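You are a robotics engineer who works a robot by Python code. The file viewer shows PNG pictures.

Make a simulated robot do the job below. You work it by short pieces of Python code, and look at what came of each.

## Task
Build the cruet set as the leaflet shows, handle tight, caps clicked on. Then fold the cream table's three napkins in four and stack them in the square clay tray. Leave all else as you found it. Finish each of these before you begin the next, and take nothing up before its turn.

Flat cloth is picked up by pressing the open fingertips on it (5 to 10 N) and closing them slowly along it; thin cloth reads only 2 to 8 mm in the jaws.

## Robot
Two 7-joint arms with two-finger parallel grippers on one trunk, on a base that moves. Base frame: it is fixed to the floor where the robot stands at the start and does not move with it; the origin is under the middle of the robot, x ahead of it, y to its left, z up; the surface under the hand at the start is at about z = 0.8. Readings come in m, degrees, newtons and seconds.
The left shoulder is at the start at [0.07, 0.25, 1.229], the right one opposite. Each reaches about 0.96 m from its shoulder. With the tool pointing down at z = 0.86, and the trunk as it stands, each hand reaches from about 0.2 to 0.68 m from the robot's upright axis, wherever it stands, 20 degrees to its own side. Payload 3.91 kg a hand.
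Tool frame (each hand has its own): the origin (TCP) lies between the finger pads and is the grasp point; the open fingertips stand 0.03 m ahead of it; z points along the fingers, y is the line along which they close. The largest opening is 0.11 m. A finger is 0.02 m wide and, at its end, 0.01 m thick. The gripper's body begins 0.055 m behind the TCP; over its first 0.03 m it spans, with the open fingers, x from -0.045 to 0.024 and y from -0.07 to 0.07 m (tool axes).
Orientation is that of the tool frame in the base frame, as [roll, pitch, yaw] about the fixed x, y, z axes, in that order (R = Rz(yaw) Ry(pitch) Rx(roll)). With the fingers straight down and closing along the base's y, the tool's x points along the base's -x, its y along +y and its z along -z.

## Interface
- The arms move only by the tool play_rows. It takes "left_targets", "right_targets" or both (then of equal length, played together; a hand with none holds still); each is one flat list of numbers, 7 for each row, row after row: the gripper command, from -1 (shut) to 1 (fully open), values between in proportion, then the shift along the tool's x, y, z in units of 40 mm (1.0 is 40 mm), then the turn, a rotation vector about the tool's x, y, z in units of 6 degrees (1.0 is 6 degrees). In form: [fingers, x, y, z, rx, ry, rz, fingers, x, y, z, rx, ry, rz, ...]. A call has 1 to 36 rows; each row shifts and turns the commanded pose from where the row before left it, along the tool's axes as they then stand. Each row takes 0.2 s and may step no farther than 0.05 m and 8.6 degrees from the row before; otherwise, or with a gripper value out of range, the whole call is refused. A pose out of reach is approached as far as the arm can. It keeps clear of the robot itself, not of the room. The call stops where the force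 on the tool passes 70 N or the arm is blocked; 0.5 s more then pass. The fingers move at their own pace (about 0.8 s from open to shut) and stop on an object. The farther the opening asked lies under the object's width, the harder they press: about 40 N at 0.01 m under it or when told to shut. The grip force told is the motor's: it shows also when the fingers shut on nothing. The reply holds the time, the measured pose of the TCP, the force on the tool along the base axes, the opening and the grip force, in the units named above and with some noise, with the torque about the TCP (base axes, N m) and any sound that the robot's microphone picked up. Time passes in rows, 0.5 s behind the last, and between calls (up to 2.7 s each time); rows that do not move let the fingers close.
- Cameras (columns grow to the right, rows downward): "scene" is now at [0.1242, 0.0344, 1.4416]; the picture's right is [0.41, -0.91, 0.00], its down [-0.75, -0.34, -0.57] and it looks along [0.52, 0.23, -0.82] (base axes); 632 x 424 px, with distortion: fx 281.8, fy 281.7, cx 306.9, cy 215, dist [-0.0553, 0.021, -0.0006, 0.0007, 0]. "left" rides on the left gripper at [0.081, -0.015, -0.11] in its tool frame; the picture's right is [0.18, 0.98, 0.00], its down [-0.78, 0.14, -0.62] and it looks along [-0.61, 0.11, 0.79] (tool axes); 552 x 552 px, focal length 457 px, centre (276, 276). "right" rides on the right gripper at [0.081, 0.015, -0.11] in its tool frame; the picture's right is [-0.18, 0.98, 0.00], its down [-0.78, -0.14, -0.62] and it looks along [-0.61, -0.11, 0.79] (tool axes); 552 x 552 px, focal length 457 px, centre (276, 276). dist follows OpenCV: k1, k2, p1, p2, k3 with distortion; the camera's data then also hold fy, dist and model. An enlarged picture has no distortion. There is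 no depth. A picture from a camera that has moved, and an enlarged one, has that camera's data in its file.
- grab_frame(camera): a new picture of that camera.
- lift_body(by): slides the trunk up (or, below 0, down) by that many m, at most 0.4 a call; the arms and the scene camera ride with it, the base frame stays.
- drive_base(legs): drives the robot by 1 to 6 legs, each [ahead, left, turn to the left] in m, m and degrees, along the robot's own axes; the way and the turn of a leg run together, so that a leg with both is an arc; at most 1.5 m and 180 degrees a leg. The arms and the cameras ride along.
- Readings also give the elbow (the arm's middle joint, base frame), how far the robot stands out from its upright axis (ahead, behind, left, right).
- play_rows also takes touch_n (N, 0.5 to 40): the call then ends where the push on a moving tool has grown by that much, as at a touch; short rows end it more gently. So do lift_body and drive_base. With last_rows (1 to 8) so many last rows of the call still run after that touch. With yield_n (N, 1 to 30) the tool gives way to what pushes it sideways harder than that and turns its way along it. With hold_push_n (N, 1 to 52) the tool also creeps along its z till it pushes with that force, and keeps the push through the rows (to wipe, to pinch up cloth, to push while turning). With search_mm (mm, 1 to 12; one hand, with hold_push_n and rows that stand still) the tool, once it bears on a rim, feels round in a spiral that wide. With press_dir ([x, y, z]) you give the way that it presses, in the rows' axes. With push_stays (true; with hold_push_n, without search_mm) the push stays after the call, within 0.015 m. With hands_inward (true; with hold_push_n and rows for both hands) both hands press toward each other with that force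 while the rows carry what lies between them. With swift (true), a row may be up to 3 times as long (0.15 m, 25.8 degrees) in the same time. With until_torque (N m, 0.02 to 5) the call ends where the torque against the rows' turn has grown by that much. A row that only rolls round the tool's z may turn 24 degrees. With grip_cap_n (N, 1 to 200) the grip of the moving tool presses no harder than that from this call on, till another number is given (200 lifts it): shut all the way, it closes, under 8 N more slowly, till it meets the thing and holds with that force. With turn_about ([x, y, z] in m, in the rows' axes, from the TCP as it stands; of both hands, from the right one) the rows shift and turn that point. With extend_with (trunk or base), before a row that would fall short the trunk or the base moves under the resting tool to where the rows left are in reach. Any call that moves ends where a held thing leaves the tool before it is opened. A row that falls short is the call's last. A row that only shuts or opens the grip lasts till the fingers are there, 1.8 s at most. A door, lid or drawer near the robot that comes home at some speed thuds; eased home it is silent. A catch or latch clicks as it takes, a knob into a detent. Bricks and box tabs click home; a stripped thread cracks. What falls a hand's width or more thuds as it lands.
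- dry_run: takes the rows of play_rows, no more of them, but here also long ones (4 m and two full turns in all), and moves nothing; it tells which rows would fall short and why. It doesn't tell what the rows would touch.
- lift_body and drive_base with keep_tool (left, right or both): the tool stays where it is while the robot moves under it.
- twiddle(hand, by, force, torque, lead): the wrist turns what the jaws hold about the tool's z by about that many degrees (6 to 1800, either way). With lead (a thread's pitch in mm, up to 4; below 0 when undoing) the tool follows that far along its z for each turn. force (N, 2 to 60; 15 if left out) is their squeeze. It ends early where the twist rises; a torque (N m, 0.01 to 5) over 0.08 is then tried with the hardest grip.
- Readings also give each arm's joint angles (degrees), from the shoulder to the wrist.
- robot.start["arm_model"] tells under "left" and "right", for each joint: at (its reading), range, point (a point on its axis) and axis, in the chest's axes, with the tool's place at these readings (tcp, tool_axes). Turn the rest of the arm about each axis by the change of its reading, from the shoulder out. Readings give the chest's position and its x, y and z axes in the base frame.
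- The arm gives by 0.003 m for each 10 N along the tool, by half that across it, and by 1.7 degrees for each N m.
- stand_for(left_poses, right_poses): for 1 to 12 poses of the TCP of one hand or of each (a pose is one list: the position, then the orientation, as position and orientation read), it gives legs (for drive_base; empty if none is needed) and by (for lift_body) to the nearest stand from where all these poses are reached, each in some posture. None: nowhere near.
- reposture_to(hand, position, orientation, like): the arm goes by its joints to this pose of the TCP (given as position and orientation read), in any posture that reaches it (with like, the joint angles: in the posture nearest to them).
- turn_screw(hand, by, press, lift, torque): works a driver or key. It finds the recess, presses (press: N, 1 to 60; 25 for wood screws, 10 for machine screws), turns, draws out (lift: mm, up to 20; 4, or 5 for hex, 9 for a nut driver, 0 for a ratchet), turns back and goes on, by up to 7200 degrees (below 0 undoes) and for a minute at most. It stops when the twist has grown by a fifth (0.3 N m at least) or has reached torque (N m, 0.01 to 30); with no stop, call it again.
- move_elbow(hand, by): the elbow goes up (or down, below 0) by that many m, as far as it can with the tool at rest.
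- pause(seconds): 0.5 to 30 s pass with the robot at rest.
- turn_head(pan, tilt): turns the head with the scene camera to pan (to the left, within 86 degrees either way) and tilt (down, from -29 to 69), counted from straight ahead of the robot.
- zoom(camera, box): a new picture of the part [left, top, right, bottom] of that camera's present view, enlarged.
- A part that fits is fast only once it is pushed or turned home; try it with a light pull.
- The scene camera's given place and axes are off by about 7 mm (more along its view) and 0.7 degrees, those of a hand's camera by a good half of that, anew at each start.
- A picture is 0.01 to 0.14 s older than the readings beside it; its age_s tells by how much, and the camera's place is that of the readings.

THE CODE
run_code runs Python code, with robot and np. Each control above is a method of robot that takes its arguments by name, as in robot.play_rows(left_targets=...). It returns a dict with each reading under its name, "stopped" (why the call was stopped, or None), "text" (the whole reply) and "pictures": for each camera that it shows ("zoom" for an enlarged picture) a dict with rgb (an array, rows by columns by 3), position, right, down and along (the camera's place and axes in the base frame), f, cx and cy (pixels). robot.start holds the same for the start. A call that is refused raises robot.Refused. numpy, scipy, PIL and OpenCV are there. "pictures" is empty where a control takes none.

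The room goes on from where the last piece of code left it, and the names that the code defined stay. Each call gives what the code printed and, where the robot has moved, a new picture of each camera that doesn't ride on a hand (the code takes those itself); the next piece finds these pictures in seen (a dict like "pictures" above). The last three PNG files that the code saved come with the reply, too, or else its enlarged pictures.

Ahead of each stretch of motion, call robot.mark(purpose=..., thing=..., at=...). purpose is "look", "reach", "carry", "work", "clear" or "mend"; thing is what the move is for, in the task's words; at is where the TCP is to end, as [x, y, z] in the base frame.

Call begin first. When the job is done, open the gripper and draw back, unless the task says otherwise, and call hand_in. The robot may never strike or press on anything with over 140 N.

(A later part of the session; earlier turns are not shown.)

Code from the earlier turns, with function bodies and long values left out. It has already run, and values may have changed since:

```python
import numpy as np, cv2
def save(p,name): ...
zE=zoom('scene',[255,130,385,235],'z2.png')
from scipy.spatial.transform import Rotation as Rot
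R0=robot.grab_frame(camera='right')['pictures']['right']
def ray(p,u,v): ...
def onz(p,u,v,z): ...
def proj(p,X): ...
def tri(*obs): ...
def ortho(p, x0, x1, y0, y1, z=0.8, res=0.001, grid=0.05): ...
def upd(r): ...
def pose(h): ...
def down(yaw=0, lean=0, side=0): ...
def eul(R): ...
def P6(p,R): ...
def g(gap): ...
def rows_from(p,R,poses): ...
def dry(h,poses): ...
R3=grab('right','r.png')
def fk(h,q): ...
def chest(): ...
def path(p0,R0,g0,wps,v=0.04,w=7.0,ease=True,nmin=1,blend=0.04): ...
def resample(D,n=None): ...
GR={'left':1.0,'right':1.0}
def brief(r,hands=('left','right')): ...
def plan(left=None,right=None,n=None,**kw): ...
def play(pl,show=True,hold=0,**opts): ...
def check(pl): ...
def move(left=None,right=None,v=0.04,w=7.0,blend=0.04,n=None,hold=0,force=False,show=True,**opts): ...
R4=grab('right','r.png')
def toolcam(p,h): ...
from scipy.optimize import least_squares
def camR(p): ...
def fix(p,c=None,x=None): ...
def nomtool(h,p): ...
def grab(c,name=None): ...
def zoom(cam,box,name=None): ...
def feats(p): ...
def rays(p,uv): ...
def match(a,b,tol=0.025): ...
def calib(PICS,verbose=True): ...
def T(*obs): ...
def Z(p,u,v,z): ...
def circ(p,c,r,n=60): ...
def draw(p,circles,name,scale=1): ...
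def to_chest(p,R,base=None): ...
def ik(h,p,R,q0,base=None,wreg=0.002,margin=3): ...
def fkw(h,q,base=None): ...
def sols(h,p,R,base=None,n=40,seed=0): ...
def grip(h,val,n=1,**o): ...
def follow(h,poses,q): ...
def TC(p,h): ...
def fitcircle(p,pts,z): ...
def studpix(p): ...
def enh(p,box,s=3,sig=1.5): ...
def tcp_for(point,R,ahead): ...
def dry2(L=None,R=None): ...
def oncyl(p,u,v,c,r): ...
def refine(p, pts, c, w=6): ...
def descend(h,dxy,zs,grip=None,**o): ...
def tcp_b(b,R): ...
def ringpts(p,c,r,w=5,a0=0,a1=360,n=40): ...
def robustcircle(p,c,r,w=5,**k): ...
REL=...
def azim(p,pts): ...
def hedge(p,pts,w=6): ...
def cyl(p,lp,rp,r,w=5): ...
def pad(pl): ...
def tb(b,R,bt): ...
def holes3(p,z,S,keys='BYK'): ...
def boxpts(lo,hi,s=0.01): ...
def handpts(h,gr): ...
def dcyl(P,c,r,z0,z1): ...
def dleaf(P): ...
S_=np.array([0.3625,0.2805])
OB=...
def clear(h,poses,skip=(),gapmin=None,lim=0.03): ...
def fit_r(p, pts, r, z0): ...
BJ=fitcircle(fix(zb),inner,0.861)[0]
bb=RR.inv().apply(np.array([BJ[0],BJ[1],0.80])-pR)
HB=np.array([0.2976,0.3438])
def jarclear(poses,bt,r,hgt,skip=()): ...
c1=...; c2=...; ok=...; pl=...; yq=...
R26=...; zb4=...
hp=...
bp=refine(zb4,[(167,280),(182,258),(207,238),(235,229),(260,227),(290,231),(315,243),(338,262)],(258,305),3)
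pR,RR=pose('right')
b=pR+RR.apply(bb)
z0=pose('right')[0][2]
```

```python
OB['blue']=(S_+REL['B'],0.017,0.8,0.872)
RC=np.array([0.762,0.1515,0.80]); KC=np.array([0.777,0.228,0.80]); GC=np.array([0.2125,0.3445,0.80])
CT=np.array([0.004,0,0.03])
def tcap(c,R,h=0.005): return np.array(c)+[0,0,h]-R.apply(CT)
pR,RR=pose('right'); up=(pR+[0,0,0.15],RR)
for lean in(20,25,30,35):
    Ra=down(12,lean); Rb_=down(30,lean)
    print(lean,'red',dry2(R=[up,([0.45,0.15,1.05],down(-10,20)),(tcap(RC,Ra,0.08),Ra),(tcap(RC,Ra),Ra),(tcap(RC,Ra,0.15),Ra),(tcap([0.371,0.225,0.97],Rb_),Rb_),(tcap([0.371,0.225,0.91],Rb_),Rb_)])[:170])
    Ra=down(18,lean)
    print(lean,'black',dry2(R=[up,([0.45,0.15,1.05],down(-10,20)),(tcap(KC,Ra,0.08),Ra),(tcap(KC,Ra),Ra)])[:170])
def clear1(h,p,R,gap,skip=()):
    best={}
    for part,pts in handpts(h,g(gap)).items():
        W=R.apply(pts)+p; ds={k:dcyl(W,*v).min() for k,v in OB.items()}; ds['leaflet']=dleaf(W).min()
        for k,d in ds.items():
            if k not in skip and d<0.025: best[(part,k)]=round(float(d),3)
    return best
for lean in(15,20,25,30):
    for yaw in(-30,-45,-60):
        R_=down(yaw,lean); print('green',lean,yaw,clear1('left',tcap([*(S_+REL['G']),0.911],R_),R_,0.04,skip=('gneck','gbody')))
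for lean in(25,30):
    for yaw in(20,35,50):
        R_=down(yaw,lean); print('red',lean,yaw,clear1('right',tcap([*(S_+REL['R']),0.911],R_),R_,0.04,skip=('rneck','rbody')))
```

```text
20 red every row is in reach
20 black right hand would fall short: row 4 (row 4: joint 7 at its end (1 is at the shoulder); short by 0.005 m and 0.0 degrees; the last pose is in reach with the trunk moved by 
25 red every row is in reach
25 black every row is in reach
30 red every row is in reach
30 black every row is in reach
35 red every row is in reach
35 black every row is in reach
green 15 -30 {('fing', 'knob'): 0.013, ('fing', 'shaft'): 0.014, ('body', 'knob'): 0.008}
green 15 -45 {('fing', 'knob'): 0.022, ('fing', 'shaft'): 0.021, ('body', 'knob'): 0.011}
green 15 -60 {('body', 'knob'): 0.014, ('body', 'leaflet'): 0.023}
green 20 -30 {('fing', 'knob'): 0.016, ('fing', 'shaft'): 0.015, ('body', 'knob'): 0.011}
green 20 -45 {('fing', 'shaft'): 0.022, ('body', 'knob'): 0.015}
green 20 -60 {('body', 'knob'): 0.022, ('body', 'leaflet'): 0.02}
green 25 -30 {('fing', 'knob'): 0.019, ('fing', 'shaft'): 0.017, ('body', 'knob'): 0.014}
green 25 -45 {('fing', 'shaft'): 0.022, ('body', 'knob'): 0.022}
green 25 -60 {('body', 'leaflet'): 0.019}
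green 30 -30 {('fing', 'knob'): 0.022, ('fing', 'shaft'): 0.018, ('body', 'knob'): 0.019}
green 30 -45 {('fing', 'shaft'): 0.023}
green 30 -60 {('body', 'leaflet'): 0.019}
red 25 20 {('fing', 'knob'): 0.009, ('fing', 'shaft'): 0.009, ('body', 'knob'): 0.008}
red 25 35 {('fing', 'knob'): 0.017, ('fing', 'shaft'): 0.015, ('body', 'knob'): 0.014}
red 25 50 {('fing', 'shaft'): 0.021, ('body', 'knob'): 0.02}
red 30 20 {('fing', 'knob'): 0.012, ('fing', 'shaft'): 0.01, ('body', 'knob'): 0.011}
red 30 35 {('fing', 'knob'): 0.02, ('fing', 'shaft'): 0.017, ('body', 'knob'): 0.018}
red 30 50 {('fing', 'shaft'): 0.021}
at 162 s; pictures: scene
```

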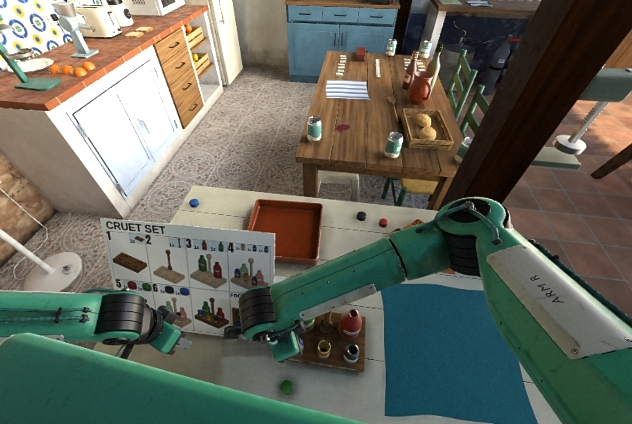

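```python
Rrc=down(10,24); Rgc=down(-50,22); pR,RR=pose('right'); pL,RL=pose('left')
GR['right']=g(0.04)
rw=[(pR+RR.apply([0,0,-0.04])+[0,0,0.135],None,g(0.04)),([0.42,0.24,1.07],down(-35,18),g(0.045)),([0.68,0.15,0.98],Rrc,g(0.05)),(tcap(RC+[-0.012,0,0],Rrc,0.06),Rrc,g(0.05))]
lw=[([0.235,0.50,0.89],down(-35,15),g(0.05)),(tcap(GC+[-0.006,0.008,0],Rgc,0.055),Rgc,g(0.05))]
pr=plan(right=rw,blend=0.03)['right']; pl_=plan(left=lw,blend=0.03,n=len(pr)-7)['left']
pl={'left':[(pL,RL,GR['left'])]*7+pl_,'right':pr}
c1=clear('right',pr,skip=('blue',)); c2=clear('left',pl_)
if check(pl) and min(c1,c2)>0.01:
    robot.mark(purpose='clear',thing='blue jar',at=[float(a) for a in rw[0][0]])
    r=grip('right',g(0.04))
    robot.mark(purpose='reach',thing='red cap and green cap',at=[float(a) for a in tcap(RC,Rrc)])
    r=play(pl)
    u=proj(fix(grab('right','r.png')),RC+[0,0,0.008]); zr5=zoom('right',[u[0]-55,max(0,u[1]-55),u[0]+55,max(0,u[1]-55)+110],'z1.png')
    u=proj(fix(grab('left','l.png')),GC+[0,0,0.008]); zg6=zoom('left',[u[0]-55,max(0,u[1]-55),u[0]+55,max(0,u[1]-55)+110],'z2.png')
```

```text
right clearances: {('fing', 'gbody'): (0.009, 0), ('fing', 'gneck'): (0.023, 0)}
left clearances: {}
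21 rows: every row is in reach
at 162 s; pictures: scene
```

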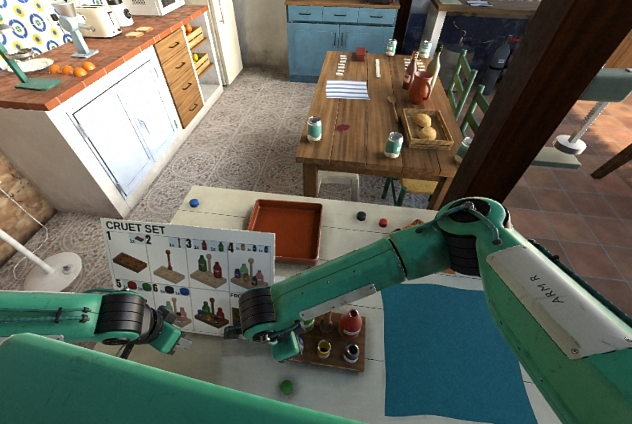

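```python
pl['right']=[(p,R,min(gr,g(0.037)) if k<4 else gr) for k,(p,R,gr) in enumerate(pl['right'])]
robot.mark(purpose='clear',thing='blue jar',at=[float(a) for a in rw[0][0]])
r=grip('right',g(0.037))
robot.mark(purpose='reach',thing='red cap and green cap',at=[float(a) for a in tcap(RC,Rrc)])
r=play(pl)
def zoomat(cam,X,half,name=None):
    p=grab(cam); u=proj(fix(p),X); Hh,Ww=p['rgb'].shape[:2]; hx=half*Ww/Hh
    a=np.clip(u[0]-hx,0,Ww-2*hx); b=np.clip(u[1]-half,0,Hh-2*half)
    return zoom(cam,[a,b,a+2*hx,b+2*half],name)
zr5=zoomat('right',RC+[0,0,0.008],55,'z1.png'); zg6=zoomat('left',GC+[0,0,0.008],55,'z2.png'); zs=zoom('scene',[270,270,390,380],'z3.png')
```

```text
t 162.4 stopped: None
 right p [0.2922, 0.3504, 0.8912] o [179.6, 15.3, 119.9] F [-0.2, -0.1, -0.2] T [0.03, -0.04, -0.01] gap 0.0368 gf 0.0
    q [73.3, -7.9, -116.6, 101.3, -113.5, 86.0, -2.7] elbow [0.405, 0.073, 1.205]
 right joints allow a turn about the tool's z of: [200.0, -170.0]
t 167.2 stopped: None
 left p [0.2014, 0.3579, 0.8843] o [180.0, 21.9, 130.0] F [0.2, 0.5, 0.4] T [-0.05, 0.04, -0.02] gap 0.0487 gf 0.0
    q [16.0, 47.1, -80.7, 139.4, 9.9, -76.3, 35.9] elbow [0.1121, 0.78, 1.053]
 right p [0.7425, 0.1499, 0.8867] o [179.9, 23.8, -170.2] F [-0.4, -0.6, -0.2] T [0.11, -0.06, 0.04] gap 0.0487 gf 0.0
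    q [76.6, 13.9, -110.6, 55.7, -106.5, 44.4, -134.8] elbow [0.411, -0.0771, 1.2291]
 left joints allow a turn about the tool's z of: [260.0, -220.0]
 right joints allow a turn about the tool's z of: [340.0, -30.0]
at 167 s; pictures: scene, z1.png, z2.png, z3.png
```

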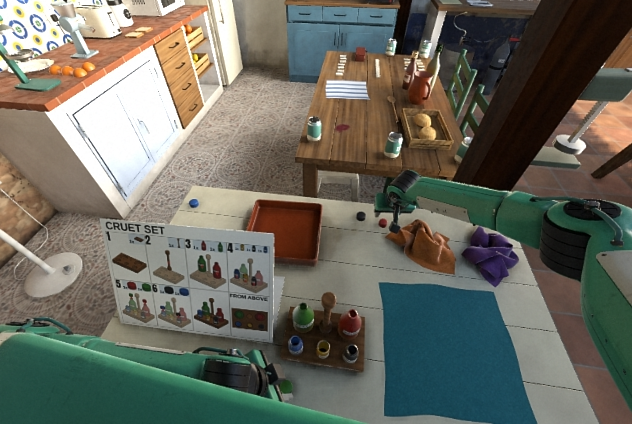

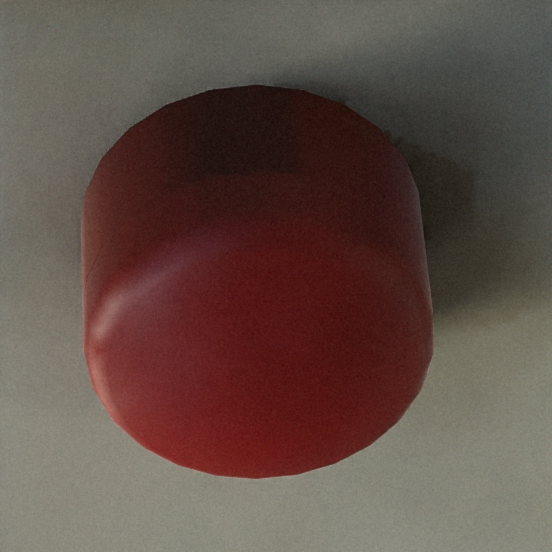

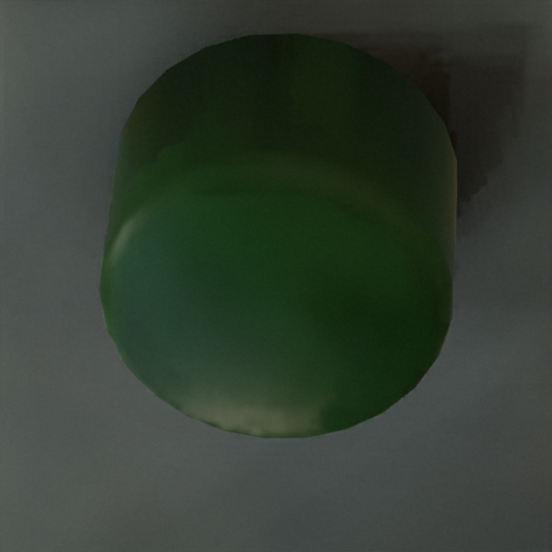

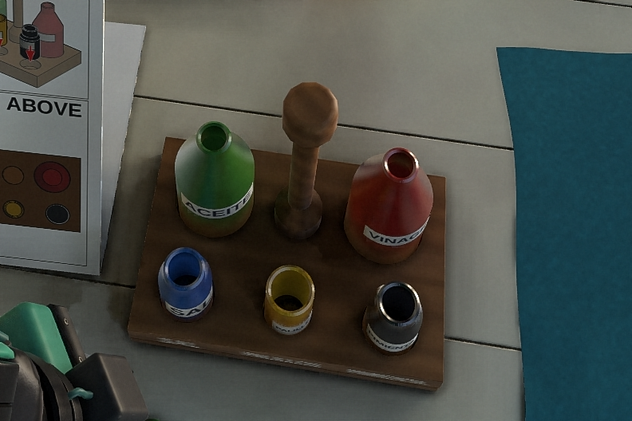

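```python
rb=refine(zr5,[(86,195),(103,160),(135,126),(170,104),(208,91),(250,86),(295,89),(345,105),(383,130),(408,163),(420,195)],(252,225),4)
rt=refine(zr5,[(87,362),(100,398),(130,435),(175,463),(220,476),(260,478),(305,473),(355,455),(395,425),(422,388),(433,350)],(260,345),4)
gb_=refine(zg6,[(125,125),(143,93),(172,66),(205,48),(245,36),(290,34),(335,42),(380,60),(420,90),(445,125),(456,160)],(288,175),4)
gt_=refine(zg6,[(101,300),(115,345),(145,385),(190,417),(240,434),(285,437),(335,430),(385,409),(425,375),(447,335)],(277,295),4)
for z in(0.797,0.80,0.803): print('red',fitcircle(fix(zr5),rb,z),fitcircle(fix(zr5),rt,z+0.014))
for z in(0.794,0.797,0.80): print('green',fitcircle(fix(zg6),gb_,z),fitcircle(fix(zg6),gt_,z+0.014))
```

```text
red (array([0.7666, 0.1499, 0.797 ]), np.float64(0.014760139115900189), np.float64(6.984109433279782e-05)) (array([0.7683, 0.1499, 0.811 ]), np.float64(0.014610591525436502), np.float64(0.00022256943949765066))
red (array([0.7639, 0.1498, 0.8   ]), np.float64(0.014475874013051131), np.float64(6.849602664581872e-05)) (array([0.7653, 0.1498, 0.814 ]), np.float64(0.01430141967284028), np.float64(0.00021785969140456808))
red (array([0.7611, 0.1497, 0.803 ]), np.float64(0.014191608910190773), np.float64(6.715095897262546e-05)) (array([0.7622, 0.1497, 0.817 ]), np.float64(0.01399224782018571), np.float64(0.00021314994326607738))
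green (array([0.2143, 0.3431, 0.794 ]), np.float64(0.014794508567639432), np.float64(9.512197296525707e-05)) (array([0.2152, 0.3421, 0.808 ]), np.float64(0.01450727216229573), np.float64(0.00016099263662857494))
green (array([0.2125, 0.3448, 0.797 ]), np.float64(0.014522845067585428), np.float64(9.337529999925952e-05)) (array([0.2133, 0.344 , 0.811 ]), np.float64(0.014215916321195178), np.float64(0.00015775935164001435))
green (array([0.2107, 0.3465, 0.8   ]), np.float64(0.014251181567533638), np.float64(9.162862703228358e-05)) (array([0.2113, 0.3458, 0.814 ]), np.float64(0.01392456048011352), np.float64(0.0001545260666701749))
at 167 s; pictures: none, as the robot has not moved
```

```python
RC=np.array([0.7635,0.1498,0.8005]); GC=np.array([0.2122,0.3451,0.7975])
r=move(left=[(tcap(GC,Rgc,0.025),Rgc,g(0.048)),(tcap(GC,Rgc),Rgc,g(0.044))],right=[(tcap(RC,Rrc,0.025),Rrc,g(0.048)),(tcap(RC,Rrc),Rrc,g(0.044))],v=0.02,blend=0.012)
zr6=zoom('right',[190,110,360,280]); zg7=zoom('left',[195,95,365,265])
draw(zr6,[(RC,0.0144),(RC+[0,0,0.013],0.0144)],'z1.png'); draw(zg7,[(GC,0.0144),(GC+[0,0,0.013],0.0144)],'z2.png')
```

```text
4 rows: every row is in reach
t 169.0 stopped: None
 left p [0.2072, 0.3505, 0.8319] o [-179.9, 21.9, 130.0] F [0.3, 0.5, 0.2] T [-0.05, 0.05, -0.01] gap 0.0444 gf 0.1
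    q [15.1, 45.1, -82.3, 131.1, 7.7, -69.7, 35.9] elbow [0.109, 0.7701, 1.0421]
 right p [0.7548, 0.1494, 0.8349] o [179.9, 24.1, -169.9] F [-0.4, -0.5, -0.4] T [0.1, -0.08, 0.03] gap 0.0458 gf 0.0
    q [70.8, 9.0, -109.5, 43.2, -103.8, 40.1, -142.6] elbow [0.404, -0.043, 1.1899]
 left joints allow a turn about the tool's z of: [260.0, -220.0]
 right joints allow a turn about the tool's z of: [330.0, -30.0]
at 169 s; pictures: scene, z1.png, z2.png
```

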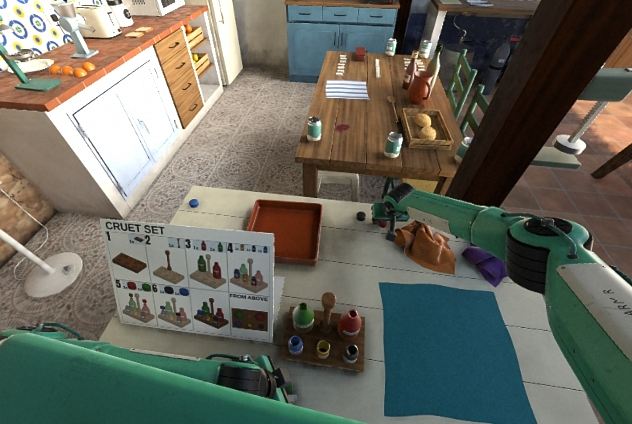

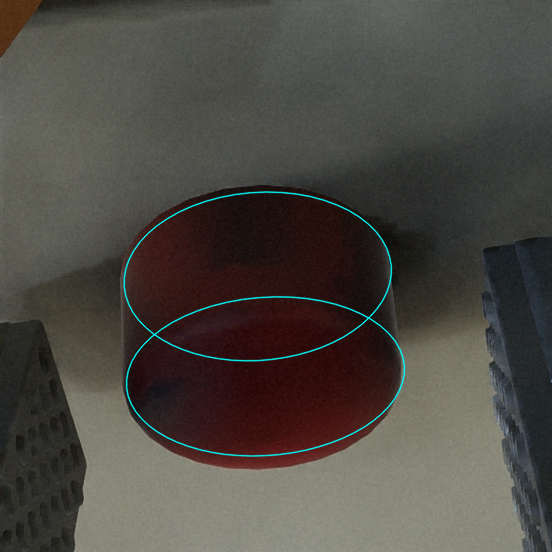

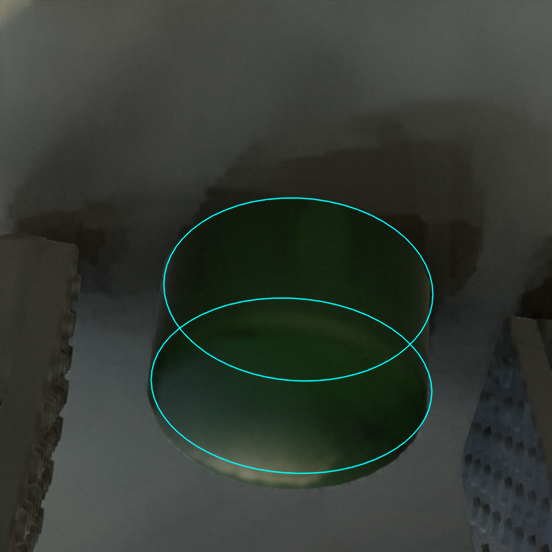

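```python
r=upd(robot.play_rows(left_targets=[-1,0,0,0,0,0,0],right_targets=[-1,0,0,0,0,0,0])); GR['left']=GR['right']=-1; brief(r)
zr7=zoom('right',[190,110,360,280],'z2.png'); zg8=zoom('left',[195,95,365,265],'z3.png')
pR,RR=pose('right'); pL,RL=pose('left')
cr=RR.inv().apply(RC-pR); cg=RL.inv().apply(GC-pL); print(cr,cg)
MR=np.array([0.3704,0.2251,0.9235]); Rq=down(48,24)
rw=[(tb(RC+[-0.01,0,0.10],RR,cr),RR,None),(tb([0.48,0.16,0.965],down(35,24),cr),down(35,24),None),(tb(MR+[0.0,-0.02,0.04],Rq,cr),Rq,None),(tb(MR+[0,0,0.022],Rq,cr),Rq,None)]
pl=plan(right=rw,blend=0.025); c1=clear('right',pl['right'],gapmin=0.029)
if c1>0.01 and check(pl):
    robot.mark(purpose='carry',thing='red cap',at=[float(a) for a in tb(MR+[0,0,-0.012],Rq,cr)])
    r=play(pl); R28=grab('right'); zr8=zoom('right',[180,70,370,260],'z1.png')
```

```text
t 169.8 stopped: None
 left p [0.2068, 0.3503, 0.8321] o [179.8, 22.0, 129.9] F [0.1, 0.9, 2.4] T [-0.03, 0.07, -0.02] gap 0.0273 gf 40.0
    q [14.9, 45.1, -82.4, 131.1, 7.1, -69.8, 36.0] elbow [0.1082, 0.77, 1.0421]
 right p [0.7547, 0.1491, 0.8346] o [-180.0, 24.0, -169.8] F [-0.1, -0.7, -0.3] T [0.12, -0.03, 0.04] gap 0.0273 gf 40.2
    q [70.7, 8.9, -109.5, 43.0, -103.7, 40.2, -142.8] elbow [0.404, -0.043, 1.1899]
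 left joints allow a turn about the tool's z of: [260.0, -220.0]
 right joints allow a turn about the tool's z of: [330.0, -30.0]
[ 0.0058 -0.0009  0.0347] [0.0061 0.0007 0.0349]
right clearances: {('fing', 'table'): (0.011, 0), ('fing', 'knob'): (0.015, 14), ('fing', 'shaft'): (0.021, 14), ('fing', 'rneck'): (0.024, 14)}
15 rows: every row is in reach
t 174.0 stopped: None
 right p [0.364, 0.2197, 0.9796] o [179.8, 24.2, -132.2] F [-0.3, -0.6, -0.3] T [0.1, -0.03, 0.05] gap 0.0273 gf 39.8
    q [85.2, 28.8, -117.6, 129.7, -137.4, 59.3, -111.4] elbow [0.3871, -0.1759, 1.286]
 right joints allow a turn about the tool's z of: [350.0, -100.0]
at 174 s; pictures: scene, z2.png, z3.png, z1.png
```

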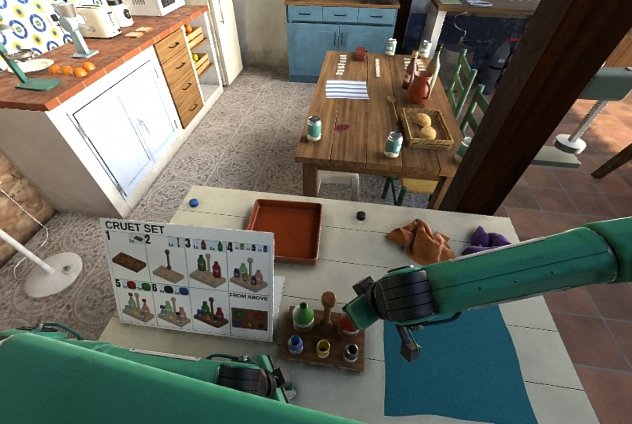

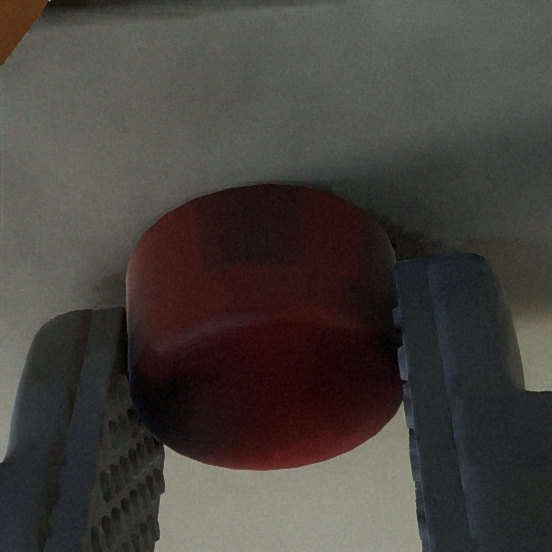

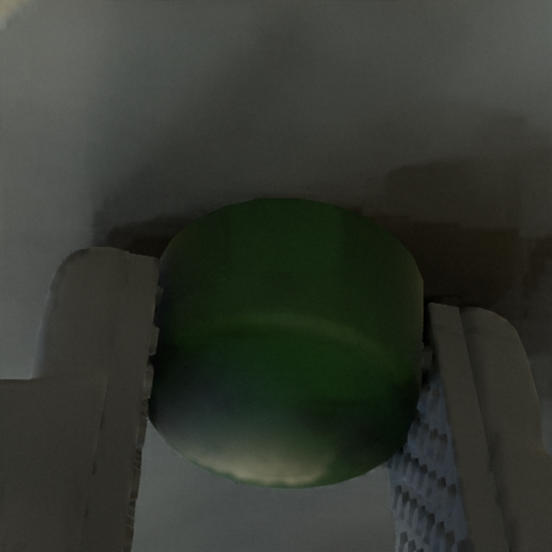

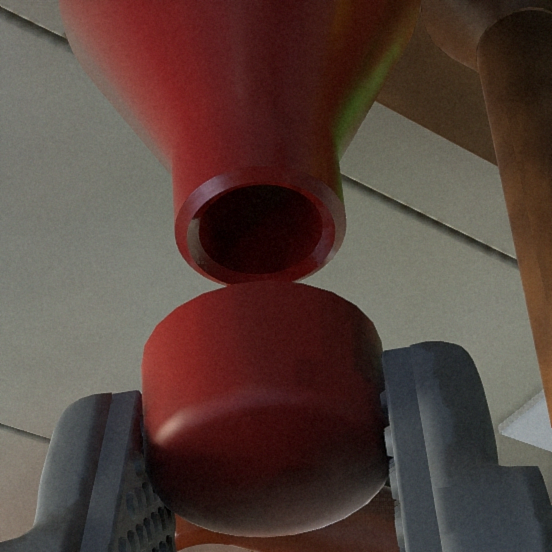

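```python
mo=refine(zr8,[(176,232),(183,255),(205,277),(222,285),(300,280),(325,263),(342,240),(346,218),(338,192),(310,172),(270,166),(230,172),(195,192),(180,212)],(260,227),3)
mi=refine(zr8,[(200,232),(208,209),(230,191),(262,185),(295,190),(316,206),(322,226),(313,250),(290,267),(260,274),(228,268),(207,252)],(261,229),3)
for z in(0.921,0.9235,0.926): print(z,fitcircle(fix(zr8),mo,z-0.001),fitcircle(fix(zr8),mi,z))
cb=refine(zr8,[(145,345),(160,322),(185,303),(215,290),(310,288),(340,299),(365,316),(379,337)],(262,365),3)
pR,RR=pose('right'); b=pR+RR.apply(cr); print('pred',b)
for dz in(-0.002,0,0.002): print(fitcircle(fix(zr8),cb,b[2]+dz))
print('neck',cyl(zr8,[(173,180),(174,200),(175,215)],[(341,170),(343,190),(345,205)],0.011,3))
print('cap',cyl(zr8,[(142,365),(142,380)],[(382,345)],0.0145,3))
z_=zoom('right',[300,0,480,330],'z1.png'); print(z_['f'],z_['cx'],z_['cy'])
```

```text
0.921 (array([0.3724, 0.2281, 0.92  ]), np.float64(0.011302850120423109), np.float64(0.0006938493781082061)) (array([0.3717, 0.2274, 0.921 ]), np.float64(0.008146510441667148), np.float64(0.0003451505398498877))
0.9235 (array([0.3704, 0.2264, 0.9225]), np.float64(0.011076744747853157), np.float64(0.0006799694212410428)) (array([0.3697, 0.2257, 0.9235]), np.float64(0.007982230852201915), np.float64(0.0003381903586170895))
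0.926 (array([0.3684, 0.2247, 0.925 ]), np.float64(0.010850639375275285), np.float64(0.0006660894643805513)) (array([0.3678, 0.224 , 0.926 ]), np.float64(0.007817951262722484), np.float64(0.00033123017740159695))
pred [0.3705 0.2258 0.9455]
(array([0.3717, 0.2258, 0.9435]), np.float64(0.01461656934249374), np.float64(1.680051793170878e-05))
(array([0.3697, 0.2241, 0.9455]), np.float64(0.014328401864746355), np.float64(1.6469293639931673e-05))
(array([0.3678, 0.2225, 0.9475]), np.float64(0.014040234386988756), np.float64(1.6138069344981756e-05))
  az [36.42 36.37 36.56] [46.27 46.29 46.3 ]
neck (array([0.3699, 0.226 ]), np.float64(0.1278557622061111))
  az [34.3  34.28] [47.32]
cap (array([0.3707, 0.225 ]), np.float64(0.1278115805647929))
763.8 90.3 461.7
at 174 s; pictures: z1.png
```

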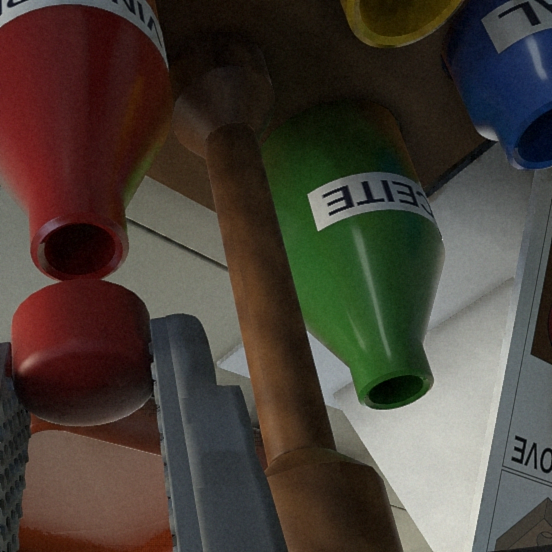

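```python
z0=pose('right')[0][2]
r=descend('right',[-0.0007,0.001],[z0-0.005,z0-0.011,z0-0.016]+list(np.arange(z0-0.0185,z0-0.036,-0.0025)),touch_n=4)
zr9=zoom('right',[180,70,370,260],'z1.png')
def press(h,N,n=8,**o):
    pd=[float(a) for a in pose(h)[1].inv().apply([0,0,-1])]
    r=upd(robot.play_rows(**{h+'_targets':[GR[h],0,0,0,0,0,0]*n},hold_push_n=N,press_dir=pd,**o)); brief(r,[h]); return r
sunk=z0-pose('right')[0][2]; print('sunk',sunk)
if sunk>0.0225:
    robot.mark(purpose='work',thing='red cap',at=[float(a) for a in pose('right')[0]-[0,0,0.005]])
    r=press('right',20); zr10=zoom('right',[180,70,370,260],'z2.png')
```

```text
t 175.8 stopped: stopped in row 7 (right hand): the force on the tool changed by as much as was asked; the commanded pose now lies on the row's line, as far along as the tool got
 right p [0.3641, 0.221, 0.9595] o [179.8, 24.2, -132.2] F [-0.2, -0.5, -0.4] T [0.09, -0.01, 0.05] gap 0.0273 gf 40.4
    q [82.8, 28.2, -118.4, 127.9, -140.1, 58.7, -111.1] elbow [0.3869, -0.173, 1.27]
 right joints allow a turn about the tool's z of: [350.0, -100.0]
 stopped in row 7 (right hand): the force on the tool changed by as much as was asked; the commanded pose now lies on the row's line, as far along as the tool got
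sunk 0.020100000000000007
at 176 s; pictures: scene, z1.png
```

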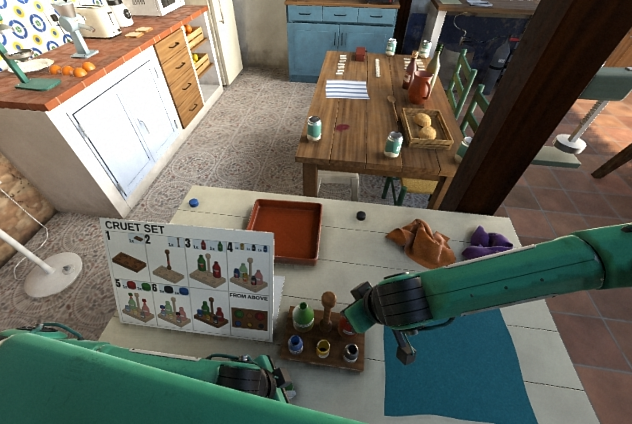

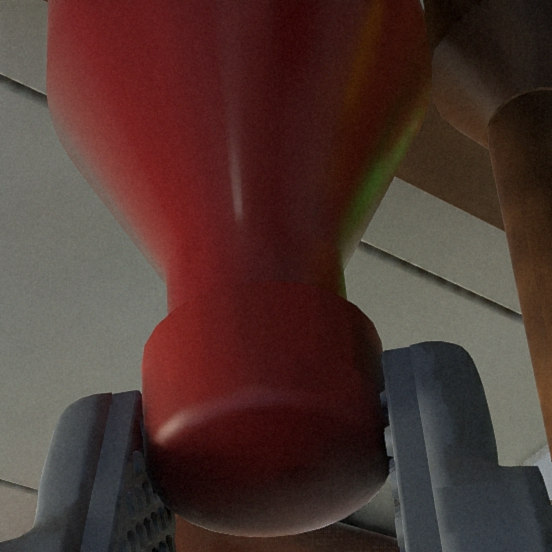

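```python
print('neck',cyl(zr9,[(167,288),(167,296),(167,304)],[(344,275),(345,285),(346,293)],0.011,3))
print('cap',cyl(zr9,[(142,365),(142,380)],[(382,345)],0.0145,3))
print('body',cyl(zr9,[(48,20),(47,50),(48,90)],[(425,25),(428,40),(432,62)],0.025,3))
print('body before',cyl(zr8,[(61,3),(62,10)],[(420,3),(420,8)],0.025,3))
print(fix(zr9)['position'],fix(zr8)['position'])
```

```text
az [35.82 35.8  35.78] [45.76 45.74 45.74]
neck (array([0.3699, 0.2259]), np.float64(0.12692753241556368))
  az [34.31 34.29] [47.33]
cap (array([0.3705, 0.2265]), np.float64(0.127808069769686))
  az [29.01 28.98 28.96] [52.67 52.57 52.57]
body (array([0.3664, 0.2229]), np.float64(0.12232563000310394))
  az [29.68 29.74] [52.6  52.55]
body before (array([0.3689, 0.2245]), np.float64(0.126142146497331))
[0.2738 0.143  1.0248] [0.2739 0.1415 1.045 ]
at 176 s; pictures: none, as the robot has not moved
```

```python
robot.mark(purpose='work',thing='red cap',at=[0.3641,0.221,0.948])
r=press('right',20); zr10=zoom('right',[180,70,370,260],'z2.png')
```

```text
t 177.6 stopped: None
 right p [0.3637, 0.2214, 0.9505] o [-180.0, 25.0, -132.0] F [1.3, -0.2, 19.8] T [0.25, -0.16, 0.05] gap 0.0273 gf 40.4
    q [81.3, 28.4, -118.8, 127.2, -142.5, 58.2, -110.9] elbow [0.3851, -0.1741, 1.2609]
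 right joints allow a turn about the tool's z of: [350.0, -100.0]
at 178 s; pictures: scene, z2.png
```

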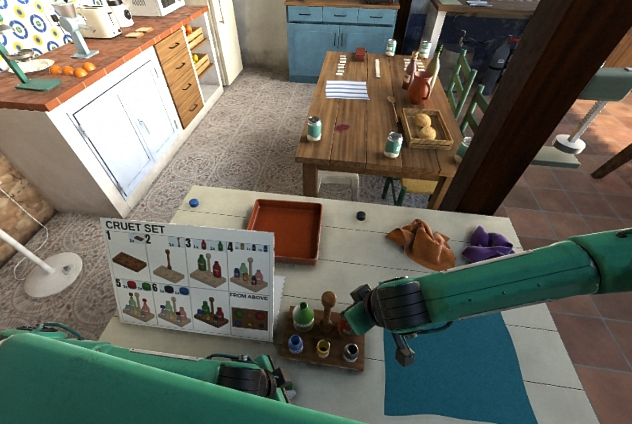

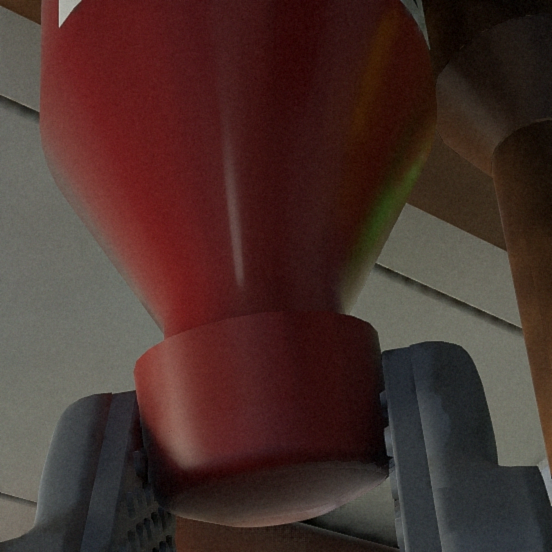

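```python
def cyl_sil(p,c,ax,prof,n=72):
    ax=np.array(ax)/np.linalg.norm(ax); e1=np.cross(ax,[0,1,0.]); e1/=np.linalg.norm(e1); e2=np.cross(ax,e1); a=np.linspace(0,2*np.pi,n,endpoint=False)
    P=np.vstack([c+ax*h+r*(np.cos(a)[:,None]*e1+np.sin(a)[:,None]*e2) for r,h in prof]); uv=proj(p,P).astype(np.float32)
    return cv2.convexHull(uv)[:,0]
def fitcap(p,h,pts,x0,prof,free_tilt=True):
    tc=TC(p,h)
    def ax(x): return Rot.from_euler('y',x[3],degrees=True).apply([0,0,-1.])
    def f(x):
        H=cyl_sil(tc,x[:3]/1000,ax(x),prof).astype(float); A=H; B=np.roll(H,-1,0); D=B-A; out=[]
        for q in pts:
            t=np.clip(((q-A)*D).sum(1)/(D*D).sum(1),0,1); d=np.linalg.norm(A+t[:,None]*D-q,axis=1).min()
            out.append(d*(1 if cv2.pointPolygonTest(H.astype(np.float32),(float(q[0]),float(q[1])),False)>0 else -1))
        return np.r_[out,(0 if free_tilt else 10)*(x[3]-x0[3])]
    s=least_squares(f,x0,diff_step=None,x_scale=[1,1,1,3],loss='soft_l1',jac=lambda x:np.stack([(f(x+d)-f(x-d))/(2*d.sum()) for d in np.diag([0.05,0.05,0.05,0.2])],1))
    im=np.ascontiguousarray(p['rgb']).copy(); cv2.polylines(im,[np.round(cyl_sil(tc,s.x[:3]/1000,ax(s.x),prof)*8).astype(np.int32)],True,(0,255,255),1,cv2.LINE_AA,3)
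    return s.x,np.abs(s.fun).mean(),im
p8=refine(zr8,[(145,345),(160,322),(185,303),(215,290),(310,288),(340,299),(365,316),(379,337),(142,370),(165,497),(185,516),(220,531),(260,537),(300,532),(340,517),(370,493)],(262,410),3)
for H_ in(0.015,0.016,0.017):
    prof=[(0.0145,0),(0.0145,H_-0.002),(0.0138,H_-0.0006),(0.0125,H_)]
    x,e,im=fitcap(zr8,'right',p8,np.array([5.8,-0.5,34.7,-24.0]),prof,False); print(H_,x,e)
```

```text
0.015 [  5.0785   0.7785  30.952  -24.0051] 2.3937184145030566
0.016 [  4.6275   0.7512  31.9239 -24.007 ] 2.4037629182942615
0.017 [  4.172    0.723   32.9052 -24.0088] 2.414714510910628
at 178 s; pictures: none, as the robot has not moved
```

```python
zs=zoom('scene',[320,290,380,350],'z1.png'); L29=grab('left','l.png'); R29=grab('right','r.png')
print('body',cyl(zr10,[(42,30),(41,70),(41,110)],[(431,50),(434,70),(436,90)],0.025,3))
zf=zoom('right',[150,0,400,250])
print(fix(zf)['position'],pose('right')[0])
```

```text
az [28.93 28.91 28.89] [52.5  52.47 52.44]
body (array([0.3658, 0.2225]), np.float64(0.12246874411231513))
[0.2729 0.1427 1.0141] [0.3637 0.2214 0.9505]
at 178 s; pictures: z1.png, l.png, r.png
```

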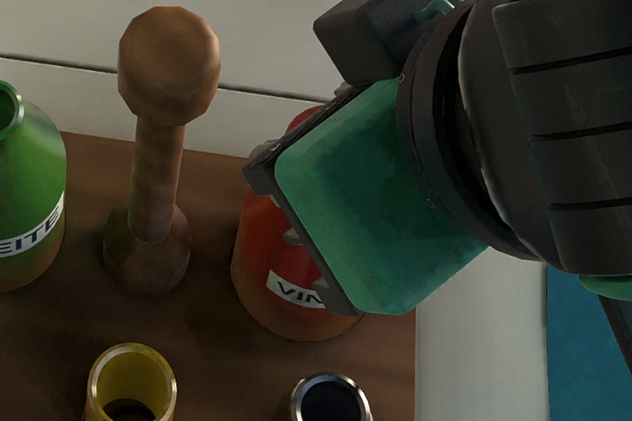

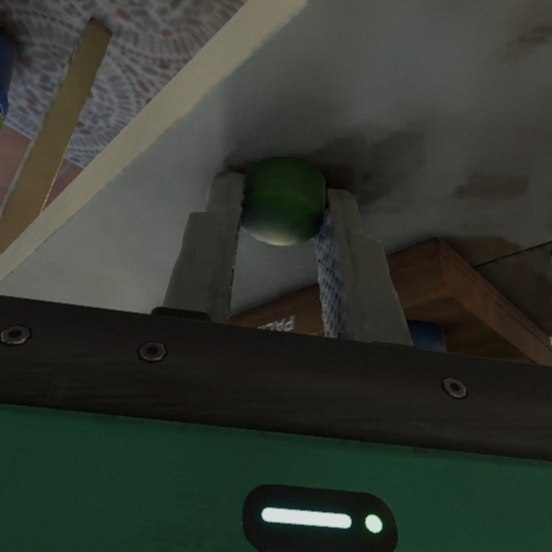

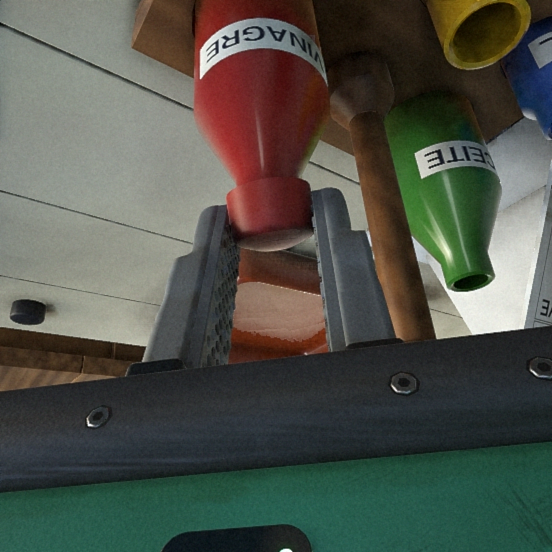

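```python
def fitrim(p,h,pts,x0,r,tilt=None):
    tc=TC(p,h); a=np.linspace(0,2*np.pi,720)
    def ring(x):
        Rr_=Rot.from_euler('y',x[3] if tilt is None else tilt,degrees=True)
        return proj(tc,x[:3]/1000+Rr_.apply(np.c_[r*np.cos(a),r*np.sin(a),0*a]))
    def f(x):
        U=ring(x); c=U.mean(0); out=[]
        for q in pts:
            k=np.linalg.norm(U[:-1]-q,axis=1).argmin(); t=U[k+1]-U[k-1 if k else -2]; n=np.array([t[1],-t[0]]); n/=np.linalg.norm(n); out.append((q-U[k])@n)
        return np.r_[out,0 if tilt is None else x[3]-tilt]
    s=least_squares(f,x0,x_scale=[1,1,1,3],jac=lambda x:np.stack([(f(x+d)-f(x-d))/(2*d.sum()) for d in np.diag([0.05,0.05,0.05,0.2])],1))
    return s.x,np.abs(s.fun).mean(),ring(s.x)
arc8=np.vstack([cb,hedge(zr8,[(142,365)],3),hedge(zr8,[(382,347)],3)])
for r_ in(0.0143,0.0146,0.0149):
    print(r_,fitrim(zr8,'right',arc8,np.array([5.8,0,34.7,-24.]),r_)[:2],fitrim(zr8,'right',arc8,np.array([5.8,0,34.7,-24.]),r_,-24)[:2])
zr11=zoom('right',[215,160,325,270],'z1.png')
im=cv2.convertScaleAbs(zr11['rgb'],alpha=1.8); save(cv2.resize(im,None,fx=1.5,fy=1.5),'z1.png')
```

```text
0.0143 (array([ 8.4749,  0.0183, 34.1328, 23.989 ]), np.float64(0.10618312661699882)) (array([ 13.1691,   1.5848,  13.2269, -24.    ]), np.float64(2.0796597657274103))
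0.0146 (array([ 6.9311, -0.3147, 37.1085, 23.9896]), np.float64(0.10618451488705852)) (array([ 11.7217,   1.2842,  15.769 , -24.    ]), np.float64(2.079869713765577))
0.0149 (array([ 5.3871, -0.6477, 40.0845, 23.9899]), np.float64(0.10618417043637374)) (array([ 10.2727,   0.9833,  18.3151, -24.    ]), np.float64(2.080268881382065))
at 178 s; pictures: z1.png
```

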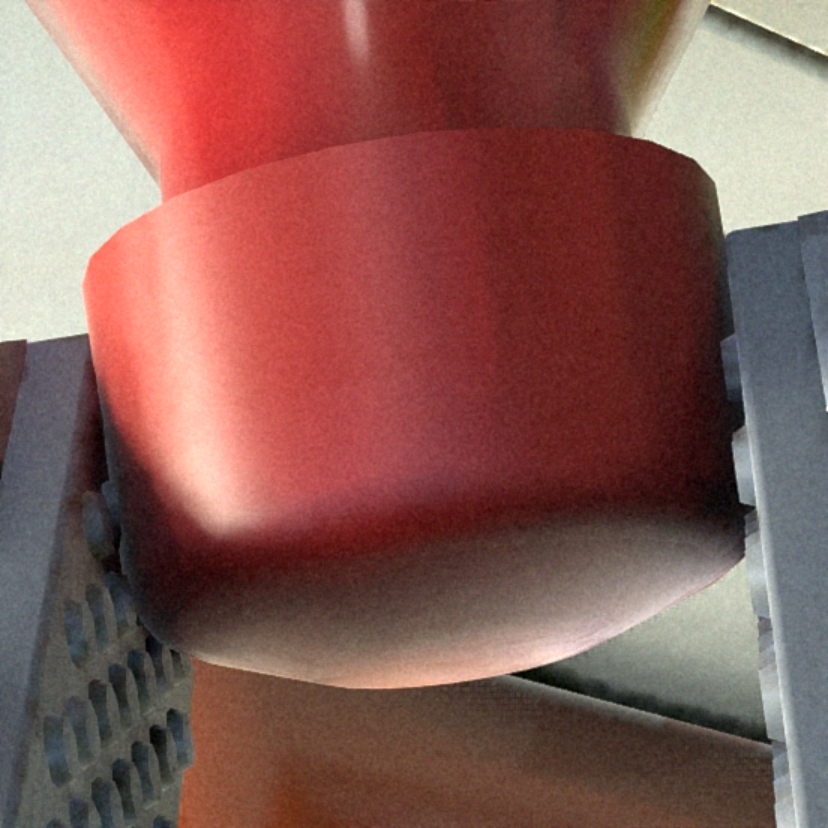

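```python
arc=refine(zr11,np.array([(88,262),(105,243),(130,224),(200,188),(260,165),(320,146),(390,134),(460,128),(530,128),(600,132),(665,145),(695,160),(713,180)])/1.5,(270,190),3)
pR,RR=pose('right')
for r_ in(0.0143,0.0146):
    x,e,U=fitrim(zr11,'right',arc,np.array([8,0,34,6.]),r_); print(r_,x,e,'world',pR+RR.apply(x[:3]/1000))
im=cv2.convertScaleAbs(zr11['rgb'],alpha=1.8); cv2.polylines(im,[np.round(U*8).astype(np.int32)],True,(0,255,255),1,cv2.LINE_AA,3)
for c,r_ in (([0.3695,0.2257,0.924],0.011),([0.3695,0.2257,0.912],0.011)): cv2.polylines(im,[np.round(circ(zr11,c,r_)*8).astype(np.int32)],True,(255,255,0),1,cv2.LINE_AA,3)
save(im,'z1.png')
```

```text
0.0143 [10.6657  0.111  32.0082 45.0299] 1.2080891280682622 world [0.3662 0.2243 0.917 ]
0.0146 [ 9.1699 -0.2193 34.9331 45.0267] 1.2081133737369474 world [0.3682 0.226  0.915 ]
at 178 s; pictures: z1.png
```

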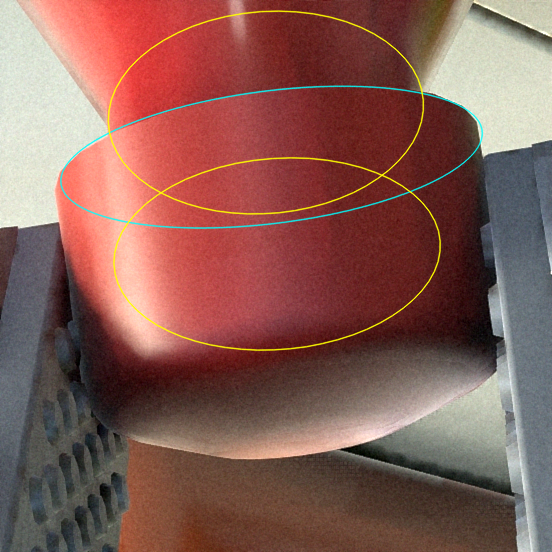

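```python
cr=np.array([0.0099,0,0.0335]); 
for yaw in(48,60,75,90):
    R_=down(yaw,4.5); print(yaw,clear1('right',tb([0.3695,0.2257,0.911],R_,cr),R_,0.036,skip=('rneck','rbody')))
```

```text
48 {('fing', 'knob'): 0.004, ('fing', 'shaft'): 0.009, ('body', 'knob'): 0.002}
60 {('fing', 'knob'): 0.012, ('fing', 'shaft'): 0.017, ('body', 'knob'): 0.002}
75 {('fing', 'knob'): 0.018, ('fing', 'shaft'): 0.024, ('body', 'knob'): 0.003}
90 {('fing', 'knob'): 0.024, ('body', 'knob'): 0.003}
at 178 s; pictures: none, as the robot has not moved
```

```python
robot.mark(purpose='mend',thing='red cap',at=[0.3695,0.2257,0.985])
pR,RR=pose('right'); b=pR+RR.apply(cr); Rq=down(70,4.2)
r=move(right=[(pR+[0,0,0.022],RR,None),(tb([0.3695,0.2257,0.953],Rq,cr),Rq,None)],v=0.012,w=5,blend=0.006)
R30=grab('right','r.png'); zr12=zoom('right',[190,80,370,260],'z1.png')
```

```text
9 rows: every row is in reach
t 179.9 stopped: None
 right p [0.3717, 0.2328, 0.9792] o [179.6, 3.4, -110.2] F [-0.3, -0.4, -0.4] T [0.08, -0.03, 0.02] gap 0.0273 gf 40.1
    q [94.4, 17.3, -120.4, 118.2, -102.7, 59.4, -146.4] elbow [0.4172, -0.1021, 1.345]
 right joints allow a turn about the tool's z of: [350.0, -20.0]
at 180 s; pictures: scene, r.png, z1.png
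```

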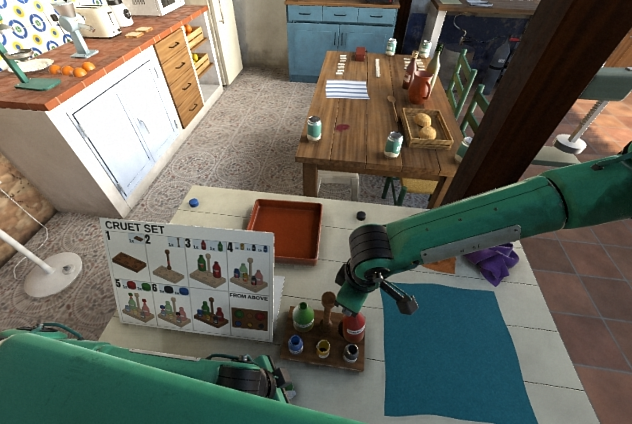

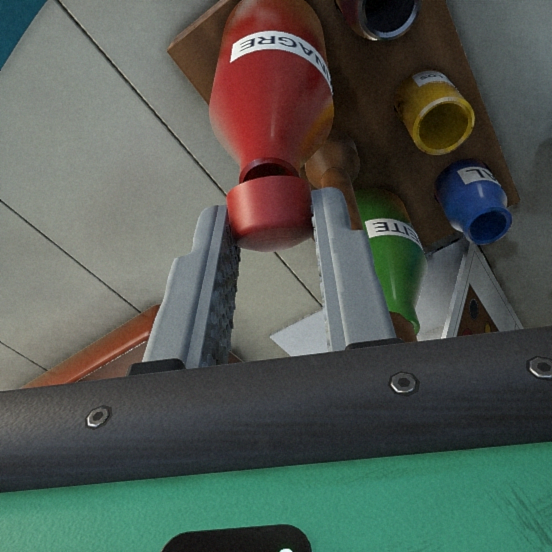

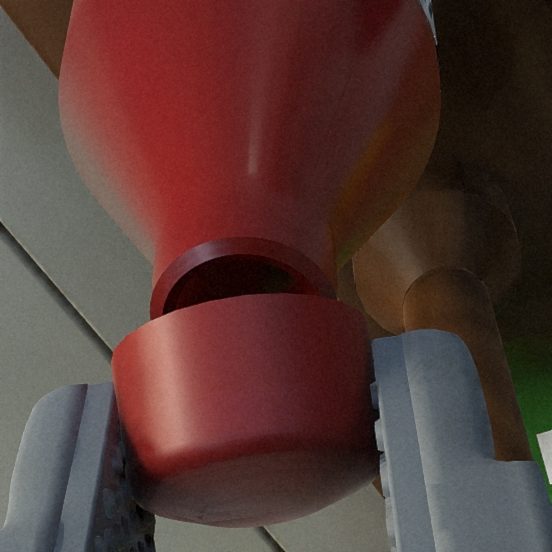

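```python
mo2=refine(zr12,[(150,315),(155,290),(175,264),(205,245),(245,237),(285,243),(315,260),(333,285)],(243,310),3)
for z in(0.921,0.923,0.925): print(fitcircle(fix(zr12),mo2,z))
Rq=down(50,45); print(clear1('right',tb([0.3695,0.2257,0.911],Rq,cr),Rq,0.036,skip=('rneck','rbody')))
robot.mark(purpose='mend',thing='red cap',at=[float(a) for a in tb([0.3695,0.2257,0.94],Rq,cr)])
pR,RR=pose('right'); b=pR+RR.apply(cr); print(b)
Rm=down(60,24)
r=move(right=[(tb([0.3695,0.2257,0.947],Rm,cr),Rm,None),(tb([0.3695,0.2257,0.941],Rq,cr),Rq,None)],v=0.012,w=7,blend=0.008)
R31=grab('right','r.png'); zr13=zoom('right',[190,90,360,260],'z1.png')
```

```text
(array([0.376 , 0.2358, 0.921 ]), np.float64(0.012553596908137789), np.float64(0.0002068184032543302))
(array([0.3755, 0.2348, 0.923 ]), np.float64(0.012398281800277453), np.float64(0.00020425961290211625))
(array([0.3749, 0.2338, 0.925 ]), np.float64(0.012242966692422216), np.float64(0.00020170082254872095))
{('fing', 'shaft'): 0.02}
[0.3688 0.2255 0.9452]
8 rows: every row is in reach
t 182.1 stopped: None
 right p [0.3592, 0.2111, 0.971] o [179.8, 45.0, -130.1] F [-0.4, -0.4, -0.1] T [0.06, 0.01, 0.06] gap 0.0273 gf 39.4
    q [44.3, 43.7, -86.2, 133.4, -164.1, 57.5, -133.3] elbow [0.2429, -0.2609, 1.1089]
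 right joints allow a turn about the tool's z of: [360.0, -40.0]
at 182 s; pictures: scene, r.png, z1.png
```

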